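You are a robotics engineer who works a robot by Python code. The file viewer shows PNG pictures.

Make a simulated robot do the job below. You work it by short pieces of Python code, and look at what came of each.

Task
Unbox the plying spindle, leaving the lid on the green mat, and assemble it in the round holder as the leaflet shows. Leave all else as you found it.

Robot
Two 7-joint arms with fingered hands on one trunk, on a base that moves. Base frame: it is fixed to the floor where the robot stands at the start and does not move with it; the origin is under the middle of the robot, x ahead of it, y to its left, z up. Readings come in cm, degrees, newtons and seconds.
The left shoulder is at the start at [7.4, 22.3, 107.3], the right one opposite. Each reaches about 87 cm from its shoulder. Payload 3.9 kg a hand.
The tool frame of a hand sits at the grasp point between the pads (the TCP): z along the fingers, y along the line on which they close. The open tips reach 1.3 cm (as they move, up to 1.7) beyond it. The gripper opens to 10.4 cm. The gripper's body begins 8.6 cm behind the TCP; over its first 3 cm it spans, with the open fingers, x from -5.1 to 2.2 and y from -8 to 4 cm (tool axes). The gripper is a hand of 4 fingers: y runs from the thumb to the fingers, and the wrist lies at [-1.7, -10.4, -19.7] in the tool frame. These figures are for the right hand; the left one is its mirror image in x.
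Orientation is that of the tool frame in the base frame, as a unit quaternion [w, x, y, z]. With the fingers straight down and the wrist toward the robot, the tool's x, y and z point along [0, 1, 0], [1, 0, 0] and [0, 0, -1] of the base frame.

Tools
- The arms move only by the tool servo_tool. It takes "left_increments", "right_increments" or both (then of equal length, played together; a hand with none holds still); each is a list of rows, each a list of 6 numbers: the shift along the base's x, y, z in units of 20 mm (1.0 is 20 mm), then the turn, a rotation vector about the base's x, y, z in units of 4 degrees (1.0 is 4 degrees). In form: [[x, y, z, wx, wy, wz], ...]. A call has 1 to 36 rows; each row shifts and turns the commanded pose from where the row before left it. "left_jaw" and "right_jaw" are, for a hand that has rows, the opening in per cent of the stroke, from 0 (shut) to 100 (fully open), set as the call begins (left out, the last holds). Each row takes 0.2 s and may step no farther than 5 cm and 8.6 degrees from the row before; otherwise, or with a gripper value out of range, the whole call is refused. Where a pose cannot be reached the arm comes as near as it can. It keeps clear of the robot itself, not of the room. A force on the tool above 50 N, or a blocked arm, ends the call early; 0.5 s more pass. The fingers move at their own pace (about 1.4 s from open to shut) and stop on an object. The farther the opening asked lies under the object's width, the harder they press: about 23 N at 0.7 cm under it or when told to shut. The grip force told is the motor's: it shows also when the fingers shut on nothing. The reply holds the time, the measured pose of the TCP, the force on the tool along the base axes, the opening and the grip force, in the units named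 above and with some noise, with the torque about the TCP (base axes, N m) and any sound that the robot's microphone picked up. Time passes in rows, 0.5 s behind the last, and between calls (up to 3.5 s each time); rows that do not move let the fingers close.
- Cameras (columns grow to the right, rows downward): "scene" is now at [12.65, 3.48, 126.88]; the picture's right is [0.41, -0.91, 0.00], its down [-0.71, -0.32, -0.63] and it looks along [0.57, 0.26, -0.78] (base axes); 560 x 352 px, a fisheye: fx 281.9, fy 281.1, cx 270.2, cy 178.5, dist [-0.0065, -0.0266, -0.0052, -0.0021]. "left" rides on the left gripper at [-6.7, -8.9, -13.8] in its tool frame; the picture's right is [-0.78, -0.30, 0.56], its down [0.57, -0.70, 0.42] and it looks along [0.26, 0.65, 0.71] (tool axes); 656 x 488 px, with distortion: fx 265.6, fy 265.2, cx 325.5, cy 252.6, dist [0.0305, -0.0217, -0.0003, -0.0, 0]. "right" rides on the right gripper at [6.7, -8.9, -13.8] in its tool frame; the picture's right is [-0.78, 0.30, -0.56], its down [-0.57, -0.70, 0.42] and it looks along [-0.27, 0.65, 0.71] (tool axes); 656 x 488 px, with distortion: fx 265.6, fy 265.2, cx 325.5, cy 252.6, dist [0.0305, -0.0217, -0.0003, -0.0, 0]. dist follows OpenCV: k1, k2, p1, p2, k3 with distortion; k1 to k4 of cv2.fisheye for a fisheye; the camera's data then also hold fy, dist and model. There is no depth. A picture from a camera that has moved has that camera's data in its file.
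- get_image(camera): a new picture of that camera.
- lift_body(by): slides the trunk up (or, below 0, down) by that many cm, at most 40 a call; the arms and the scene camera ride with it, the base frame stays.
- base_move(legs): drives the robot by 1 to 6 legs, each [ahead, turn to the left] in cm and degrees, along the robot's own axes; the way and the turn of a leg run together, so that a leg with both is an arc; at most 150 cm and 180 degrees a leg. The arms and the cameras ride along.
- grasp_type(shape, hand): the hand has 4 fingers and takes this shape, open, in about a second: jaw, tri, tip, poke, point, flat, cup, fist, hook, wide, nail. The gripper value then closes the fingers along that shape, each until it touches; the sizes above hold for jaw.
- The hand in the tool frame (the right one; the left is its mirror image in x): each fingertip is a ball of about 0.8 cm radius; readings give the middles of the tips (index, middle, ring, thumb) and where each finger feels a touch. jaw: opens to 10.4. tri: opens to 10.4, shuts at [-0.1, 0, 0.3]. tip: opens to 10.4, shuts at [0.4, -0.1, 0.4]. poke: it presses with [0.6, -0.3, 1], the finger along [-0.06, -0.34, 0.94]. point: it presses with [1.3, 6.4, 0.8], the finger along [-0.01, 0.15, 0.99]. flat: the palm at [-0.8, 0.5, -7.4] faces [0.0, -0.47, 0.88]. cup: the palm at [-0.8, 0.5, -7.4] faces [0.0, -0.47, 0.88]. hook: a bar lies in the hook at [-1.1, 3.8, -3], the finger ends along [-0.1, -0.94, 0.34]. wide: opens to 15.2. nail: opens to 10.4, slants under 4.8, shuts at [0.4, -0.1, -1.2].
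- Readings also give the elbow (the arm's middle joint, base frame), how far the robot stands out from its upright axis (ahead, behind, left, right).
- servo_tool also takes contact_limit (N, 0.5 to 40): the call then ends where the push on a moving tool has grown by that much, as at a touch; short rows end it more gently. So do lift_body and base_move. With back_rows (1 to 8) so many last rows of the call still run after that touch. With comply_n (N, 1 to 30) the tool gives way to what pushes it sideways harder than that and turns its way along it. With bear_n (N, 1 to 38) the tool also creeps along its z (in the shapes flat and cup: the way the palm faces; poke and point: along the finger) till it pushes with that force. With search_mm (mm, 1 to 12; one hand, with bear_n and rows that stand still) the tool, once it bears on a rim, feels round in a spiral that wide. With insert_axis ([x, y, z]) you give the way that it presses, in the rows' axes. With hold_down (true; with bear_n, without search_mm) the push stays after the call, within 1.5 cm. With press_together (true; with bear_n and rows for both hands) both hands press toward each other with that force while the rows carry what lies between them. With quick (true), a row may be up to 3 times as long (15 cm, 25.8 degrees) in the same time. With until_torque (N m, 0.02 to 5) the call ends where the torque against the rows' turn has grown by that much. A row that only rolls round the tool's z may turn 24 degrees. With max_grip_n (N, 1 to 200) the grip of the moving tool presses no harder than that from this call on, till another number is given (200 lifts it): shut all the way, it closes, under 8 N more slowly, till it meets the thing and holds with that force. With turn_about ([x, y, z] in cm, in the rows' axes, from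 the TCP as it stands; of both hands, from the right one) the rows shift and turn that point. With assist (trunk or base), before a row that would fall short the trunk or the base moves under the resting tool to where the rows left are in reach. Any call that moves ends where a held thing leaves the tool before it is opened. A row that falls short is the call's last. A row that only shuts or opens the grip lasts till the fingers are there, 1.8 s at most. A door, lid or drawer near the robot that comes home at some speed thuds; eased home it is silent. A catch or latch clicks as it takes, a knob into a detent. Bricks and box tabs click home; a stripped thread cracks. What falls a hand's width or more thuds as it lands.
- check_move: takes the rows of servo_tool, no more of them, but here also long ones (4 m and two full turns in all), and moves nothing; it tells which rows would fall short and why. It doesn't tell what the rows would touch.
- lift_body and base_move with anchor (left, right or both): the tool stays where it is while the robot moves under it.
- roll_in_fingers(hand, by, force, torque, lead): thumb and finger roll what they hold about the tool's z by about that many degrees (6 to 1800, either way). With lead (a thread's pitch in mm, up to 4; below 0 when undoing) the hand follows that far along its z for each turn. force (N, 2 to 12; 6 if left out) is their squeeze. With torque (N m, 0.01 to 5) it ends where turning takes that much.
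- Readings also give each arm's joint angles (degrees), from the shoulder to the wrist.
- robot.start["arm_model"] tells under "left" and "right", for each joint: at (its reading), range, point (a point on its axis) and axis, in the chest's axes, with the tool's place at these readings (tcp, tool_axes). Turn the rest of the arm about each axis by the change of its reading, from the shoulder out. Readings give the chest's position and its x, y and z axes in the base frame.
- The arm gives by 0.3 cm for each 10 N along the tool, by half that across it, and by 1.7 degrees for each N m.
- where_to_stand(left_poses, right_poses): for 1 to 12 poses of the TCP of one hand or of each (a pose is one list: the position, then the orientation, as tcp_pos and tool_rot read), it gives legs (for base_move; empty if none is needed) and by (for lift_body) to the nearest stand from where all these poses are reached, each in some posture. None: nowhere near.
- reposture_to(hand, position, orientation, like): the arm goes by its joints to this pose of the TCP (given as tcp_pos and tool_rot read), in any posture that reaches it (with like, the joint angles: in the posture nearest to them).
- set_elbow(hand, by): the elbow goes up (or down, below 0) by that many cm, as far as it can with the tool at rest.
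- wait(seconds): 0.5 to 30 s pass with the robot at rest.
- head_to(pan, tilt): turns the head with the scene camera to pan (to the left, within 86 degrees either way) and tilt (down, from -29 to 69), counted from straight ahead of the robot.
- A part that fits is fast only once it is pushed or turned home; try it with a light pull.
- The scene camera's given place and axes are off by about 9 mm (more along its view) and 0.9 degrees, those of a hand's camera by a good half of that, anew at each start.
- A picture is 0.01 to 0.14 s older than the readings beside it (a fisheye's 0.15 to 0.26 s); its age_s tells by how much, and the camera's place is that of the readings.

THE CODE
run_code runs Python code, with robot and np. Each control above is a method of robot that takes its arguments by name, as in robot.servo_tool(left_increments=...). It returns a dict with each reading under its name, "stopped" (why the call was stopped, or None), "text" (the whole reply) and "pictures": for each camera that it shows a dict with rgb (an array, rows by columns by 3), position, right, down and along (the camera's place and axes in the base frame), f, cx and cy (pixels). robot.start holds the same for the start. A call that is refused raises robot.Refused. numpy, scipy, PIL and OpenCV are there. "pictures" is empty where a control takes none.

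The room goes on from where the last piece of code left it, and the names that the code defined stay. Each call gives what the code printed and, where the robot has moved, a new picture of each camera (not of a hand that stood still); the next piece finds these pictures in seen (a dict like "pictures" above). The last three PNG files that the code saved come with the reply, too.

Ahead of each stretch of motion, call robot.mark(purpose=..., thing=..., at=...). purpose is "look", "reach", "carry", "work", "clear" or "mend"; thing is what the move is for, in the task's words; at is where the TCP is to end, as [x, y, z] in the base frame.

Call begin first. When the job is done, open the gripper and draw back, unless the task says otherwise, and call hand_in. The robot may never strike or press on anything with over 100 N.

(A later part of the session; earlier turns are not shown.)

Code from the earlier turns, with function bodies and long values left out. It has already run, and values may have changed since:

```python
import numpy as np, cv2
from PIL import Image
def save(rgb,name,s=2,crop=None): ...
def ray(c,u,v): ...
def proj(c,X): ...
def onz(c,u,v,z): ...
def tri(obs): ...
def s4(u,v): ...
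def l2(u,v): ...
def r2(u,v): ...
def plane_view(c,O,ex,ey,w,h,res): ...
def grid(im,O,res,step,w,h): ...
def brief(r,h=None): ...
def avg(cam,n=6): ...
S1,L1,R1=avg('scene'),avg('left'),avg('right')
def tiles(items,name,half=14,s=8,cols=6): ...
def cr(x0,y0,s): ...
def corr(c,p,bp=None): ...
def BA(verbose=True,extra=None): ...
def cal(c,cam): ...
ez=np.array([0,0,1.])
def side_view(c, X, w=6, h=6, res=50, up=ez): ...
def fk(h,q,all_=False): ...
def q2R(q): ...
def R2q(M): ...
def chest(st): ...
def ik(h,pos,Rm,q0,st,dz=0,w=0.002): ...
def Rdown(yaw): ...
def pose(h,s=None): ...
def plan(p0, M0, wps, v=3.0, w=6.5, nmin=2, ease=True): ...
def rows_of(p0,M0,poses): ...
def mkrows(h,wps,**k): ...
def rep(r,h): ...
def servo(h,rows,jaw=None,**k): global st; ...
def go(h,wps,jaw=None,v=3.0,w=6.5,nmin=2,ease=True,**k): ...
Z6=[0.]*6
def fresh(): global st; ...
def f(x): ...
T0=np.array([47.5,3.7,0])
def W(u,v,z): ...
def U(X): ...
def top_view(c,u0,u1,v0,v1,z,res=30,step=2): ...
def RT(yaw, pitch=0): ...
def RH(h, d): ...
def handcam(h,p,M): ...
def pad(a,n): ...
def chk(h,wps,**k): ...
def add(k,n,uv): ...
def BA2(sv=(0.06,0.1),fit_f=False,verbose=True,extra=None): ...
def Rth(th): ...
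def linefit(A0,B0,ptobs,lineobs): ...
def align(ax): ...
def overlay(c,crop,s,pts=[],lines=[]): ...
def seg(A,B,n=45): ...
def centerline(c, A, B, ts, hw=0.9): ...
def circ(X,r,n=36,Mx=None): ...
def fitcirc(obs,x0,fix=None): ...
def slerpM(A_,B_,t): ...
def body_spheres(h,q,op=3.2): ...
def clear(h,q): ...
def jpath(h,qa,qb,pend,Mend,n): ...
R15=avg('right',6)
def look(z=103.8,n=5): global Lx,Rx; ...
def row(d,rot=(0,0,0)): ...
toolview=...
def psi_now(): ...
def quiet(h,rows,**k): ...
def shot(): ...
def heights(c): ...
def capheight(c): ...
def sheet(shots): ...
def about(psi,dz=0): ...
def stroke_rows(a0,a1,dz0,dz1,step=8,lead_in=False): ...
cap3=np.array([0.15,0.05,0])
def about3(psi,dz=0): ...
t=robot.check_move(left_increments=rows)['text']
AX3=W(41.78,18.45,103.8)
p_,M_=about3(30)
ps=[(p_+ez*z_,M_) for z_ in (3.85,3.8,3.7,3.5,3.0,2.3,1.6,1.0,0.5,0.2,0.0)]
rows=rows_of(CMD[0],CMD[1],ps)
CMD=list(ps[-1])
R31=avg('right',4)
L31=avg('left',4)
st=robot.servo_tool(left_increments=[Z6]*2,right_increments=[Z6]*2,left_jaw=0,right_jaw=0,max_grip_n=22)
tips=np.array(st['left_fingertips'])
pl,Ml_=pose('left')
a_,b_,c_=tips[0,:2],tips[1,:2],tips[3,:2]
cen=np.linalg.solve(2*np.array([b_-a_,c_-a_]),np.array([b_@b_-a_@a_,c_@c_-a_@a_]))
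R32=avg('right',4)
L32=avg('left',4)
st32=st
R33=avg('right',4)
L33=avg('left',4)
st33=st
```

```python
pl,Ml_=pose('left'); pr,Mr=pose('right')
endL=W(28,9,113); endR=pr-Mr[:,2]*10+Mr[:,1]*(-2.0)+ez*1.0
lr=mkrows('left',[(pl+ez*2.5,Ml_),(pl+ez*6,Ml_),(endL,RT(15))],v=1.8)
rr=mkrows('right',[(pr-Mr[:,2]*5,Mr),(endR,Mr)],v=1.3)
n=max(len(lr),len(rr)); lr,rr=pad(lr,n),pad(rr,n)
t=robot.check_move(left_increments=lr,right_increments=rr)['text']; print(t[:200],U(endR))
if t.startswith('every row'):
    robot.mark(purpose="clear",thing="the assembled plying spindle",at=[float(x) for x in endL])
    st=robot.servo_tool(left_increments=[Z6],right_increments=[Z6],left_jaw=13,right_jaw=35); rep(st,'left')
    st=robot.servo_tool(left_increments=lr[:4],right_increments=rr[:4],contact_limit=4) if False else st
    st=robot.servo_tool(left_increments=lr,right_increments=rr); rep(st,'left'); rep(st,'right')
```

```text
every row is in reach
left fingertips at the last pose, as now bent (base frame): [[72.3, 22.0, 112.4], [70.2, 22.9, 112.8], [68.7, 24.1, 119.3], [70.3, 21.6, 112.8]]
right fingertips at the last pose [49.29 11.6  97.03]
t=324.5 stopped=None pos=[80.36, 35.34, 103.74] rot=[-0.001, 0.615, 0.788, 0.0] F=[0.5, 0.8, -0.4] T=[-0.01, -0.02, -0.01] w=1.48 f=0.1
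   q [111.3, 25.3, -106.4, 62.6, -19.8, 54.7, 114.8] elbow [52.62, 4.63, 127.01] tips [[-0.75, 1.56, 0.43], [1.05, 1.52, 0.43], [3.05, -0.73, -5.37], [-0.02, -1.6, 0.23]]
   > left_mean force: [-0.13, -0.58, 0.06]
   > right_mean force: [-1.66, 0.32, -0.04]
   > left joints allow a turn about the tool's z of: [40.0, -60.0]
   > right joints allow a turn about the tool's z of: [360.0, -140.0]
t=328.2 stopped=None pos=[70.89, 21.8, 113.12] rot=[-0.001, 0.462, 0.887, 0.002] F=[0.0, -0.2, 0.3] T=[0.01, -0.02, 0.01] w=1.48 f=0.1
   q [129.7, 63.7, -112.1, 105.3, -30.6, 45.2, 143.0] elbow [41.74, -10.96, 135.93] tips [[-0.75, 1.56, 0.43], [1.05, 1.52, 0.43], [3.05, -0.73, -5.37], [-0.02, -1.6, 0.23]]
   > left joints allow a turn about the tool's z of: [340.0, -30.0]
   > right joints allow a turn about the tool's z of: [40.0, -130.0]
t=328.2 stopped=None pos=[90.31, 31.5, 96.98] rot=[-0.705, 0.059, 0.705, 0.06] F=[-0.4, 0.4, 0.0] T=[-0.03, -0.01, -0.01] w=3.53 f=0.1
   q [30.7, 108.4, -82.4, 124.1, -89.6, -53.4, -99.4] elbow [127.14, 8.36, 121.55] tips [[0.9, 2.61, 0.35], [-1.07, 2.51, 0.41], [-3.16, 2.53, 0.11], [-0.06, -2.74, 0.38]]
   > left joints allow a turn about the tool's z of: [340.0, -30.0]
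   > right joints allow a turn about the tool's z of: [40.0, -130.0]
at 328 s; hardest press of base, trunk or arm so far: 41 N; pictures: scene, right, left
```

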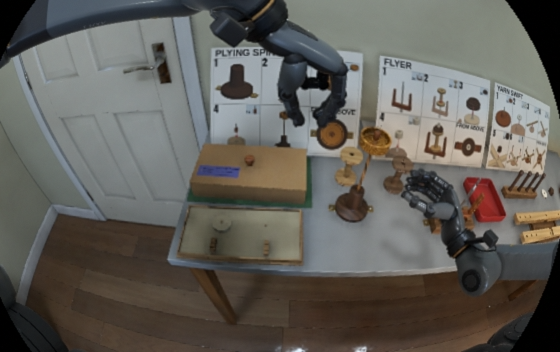

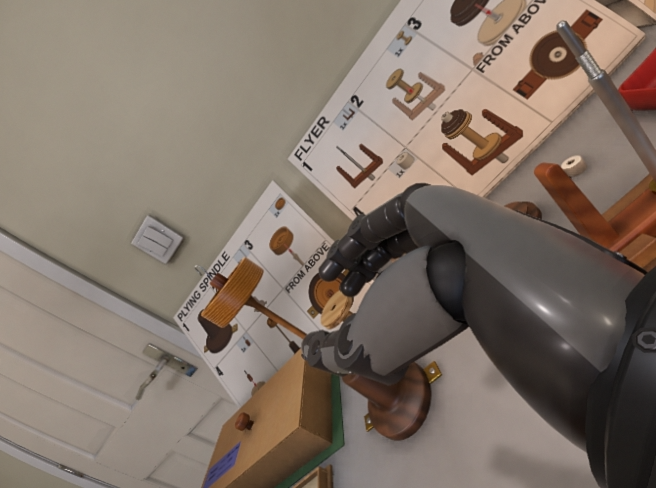

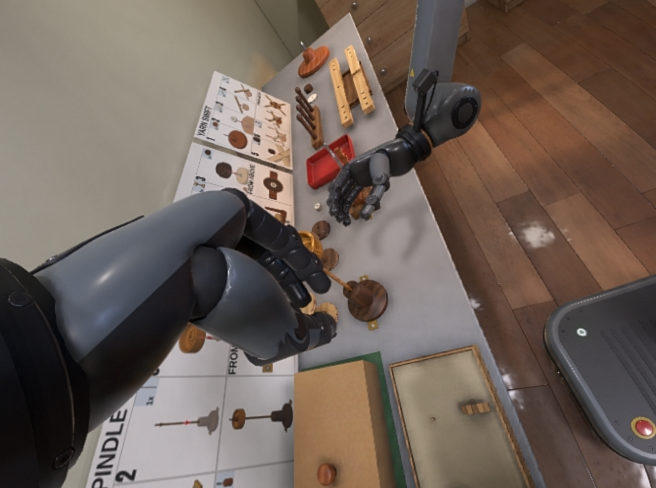

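```python
robot.mark(purpose="clear",thing="the assembled plying spindle",at=[float(x) for x in pose('left')[0]])
st=robot.servo_tool(left_increments=[Z6],right_increments=[Z6],left_jaw=100,right_jaw=100); rep(st,'right')
RF=avg('right',6); SF=avg('scene',6); LF=avg('left',3)
Image.fromarray(np.hstack([side_view(cal(R15,'right'),W(41.7,18.25,101),9,12,65),side_view(cal(RF,'right'),W(41.9,18.25,101),9,12,65)])).save('t.png')
a=np.vstack([S1['rgb'][30:290,90:550],SF['rgb'][30:290,90:550]]); save(a,'s.png',2.4)
```

```text
t=329.6 stopped=None pos=[90.3, 31.48, 97.0] rot=[-0.705, 0.059, 0.705, 0.06] F=[0.2, 0.2, -0.7] T=[-0.02, -0.03, 0.04] w=10.26 f=0.0
   q [30.7, 108.4, -82.4, 124.1, -89.6, -53.4, -99.4] elbow [127.14, 8.36, 121.55] tips [[1.17, 5.5, 0.48], [-1.12, 5.96, 0.41], [-3.47, 6.05, 0.14], [-0.01, -5.96, 0.19]]
   > left_mean force: [-0.15, -0.16, -0.18]
   > right_mean force: [0.28, 0.22, 0.18]
   > left joints allow a turn about the tool's z of: [340.0, -30.0]
   > right joints allow a turn about the tool's z of: [40.0, -130.0]
at 330 s; hardest press of base, trunk or arm so far: 41 N; pictures: scene, right, left, t.png, s.png
```

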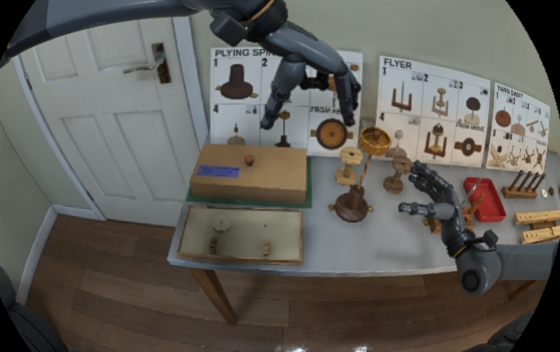

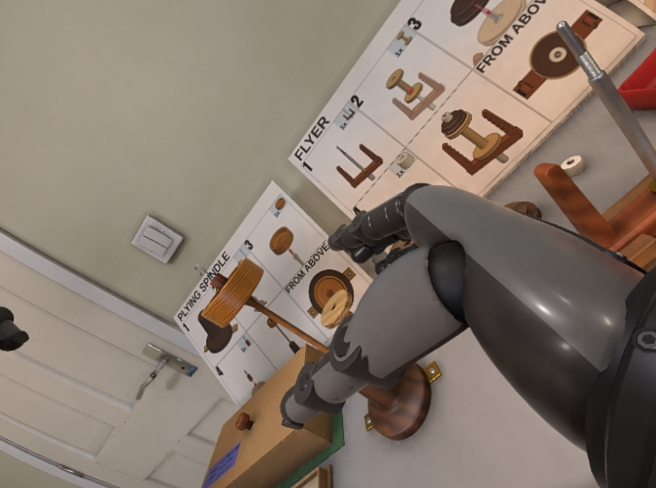

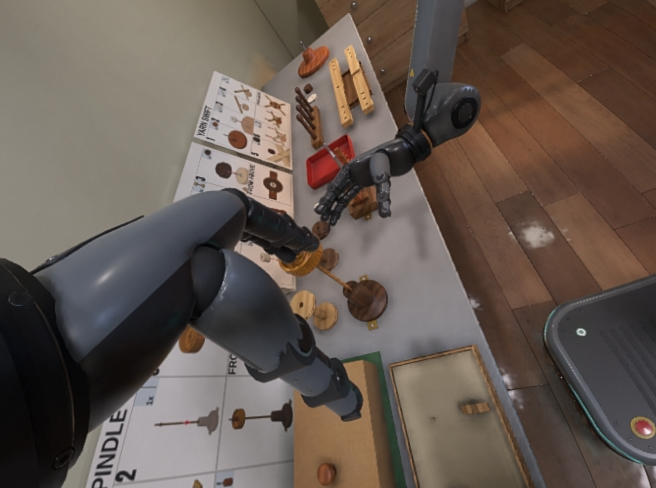

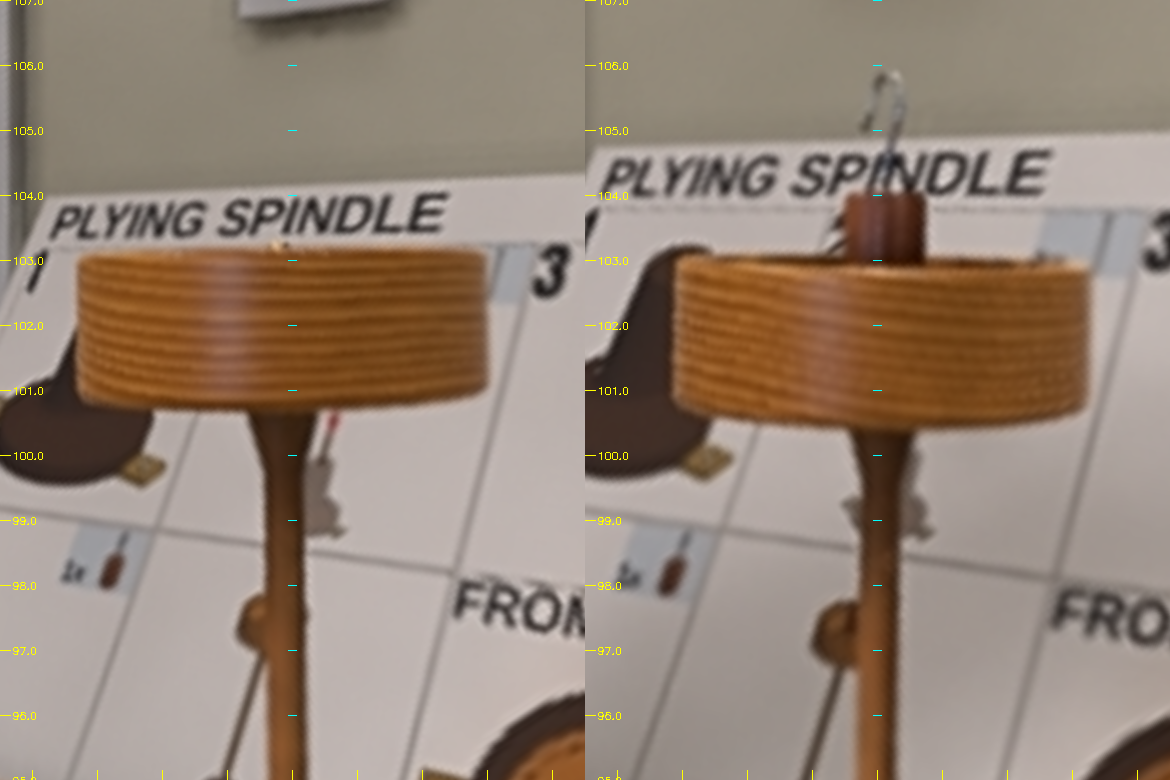

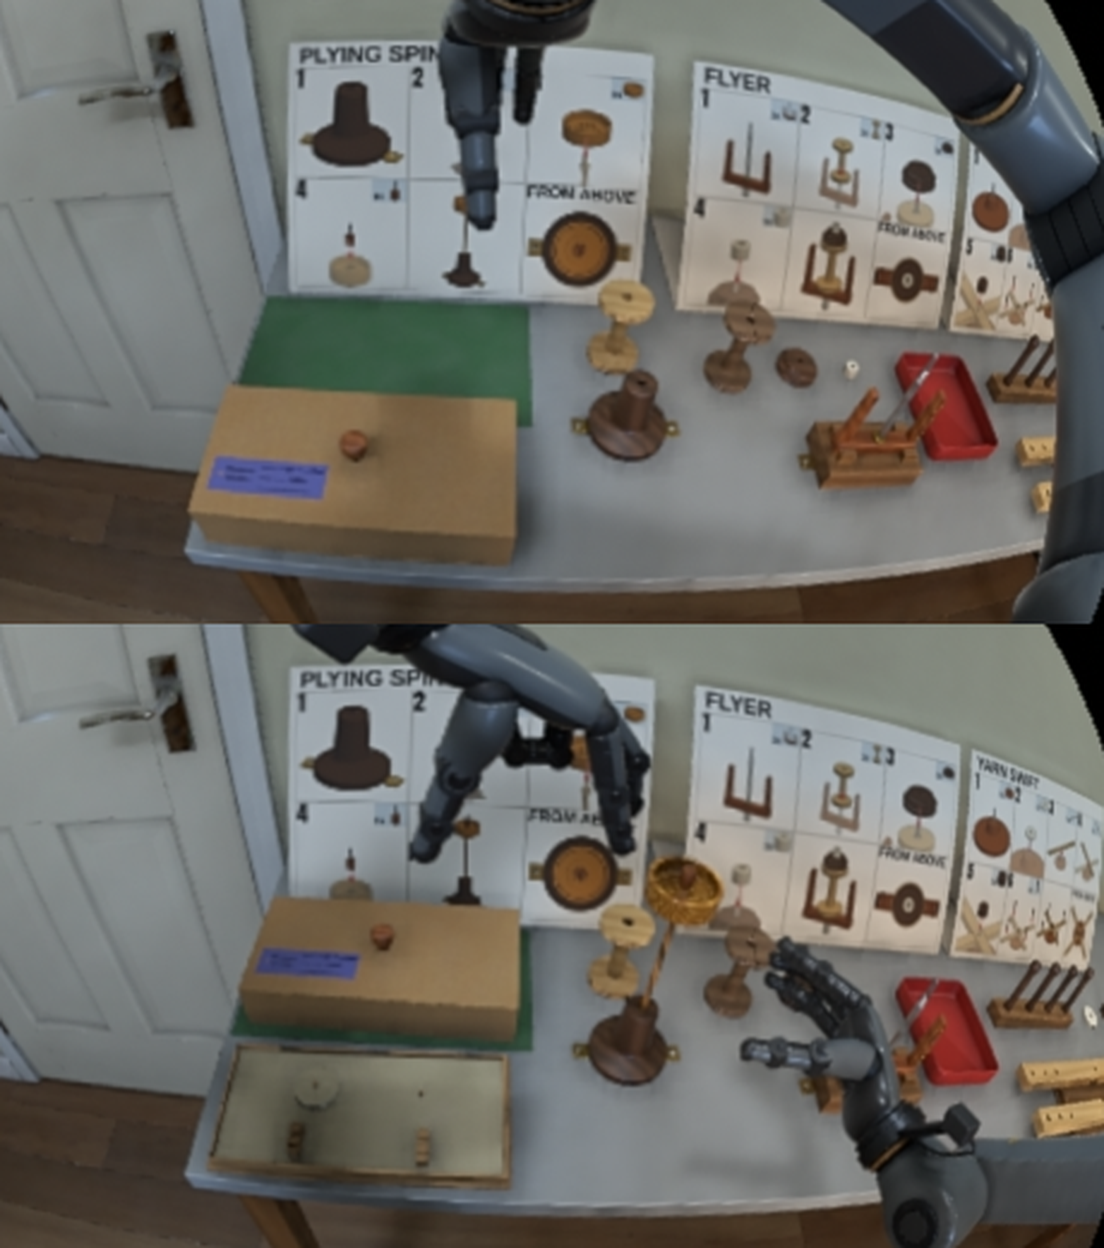

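Request:
hand_in()

```text
Handed in.
```

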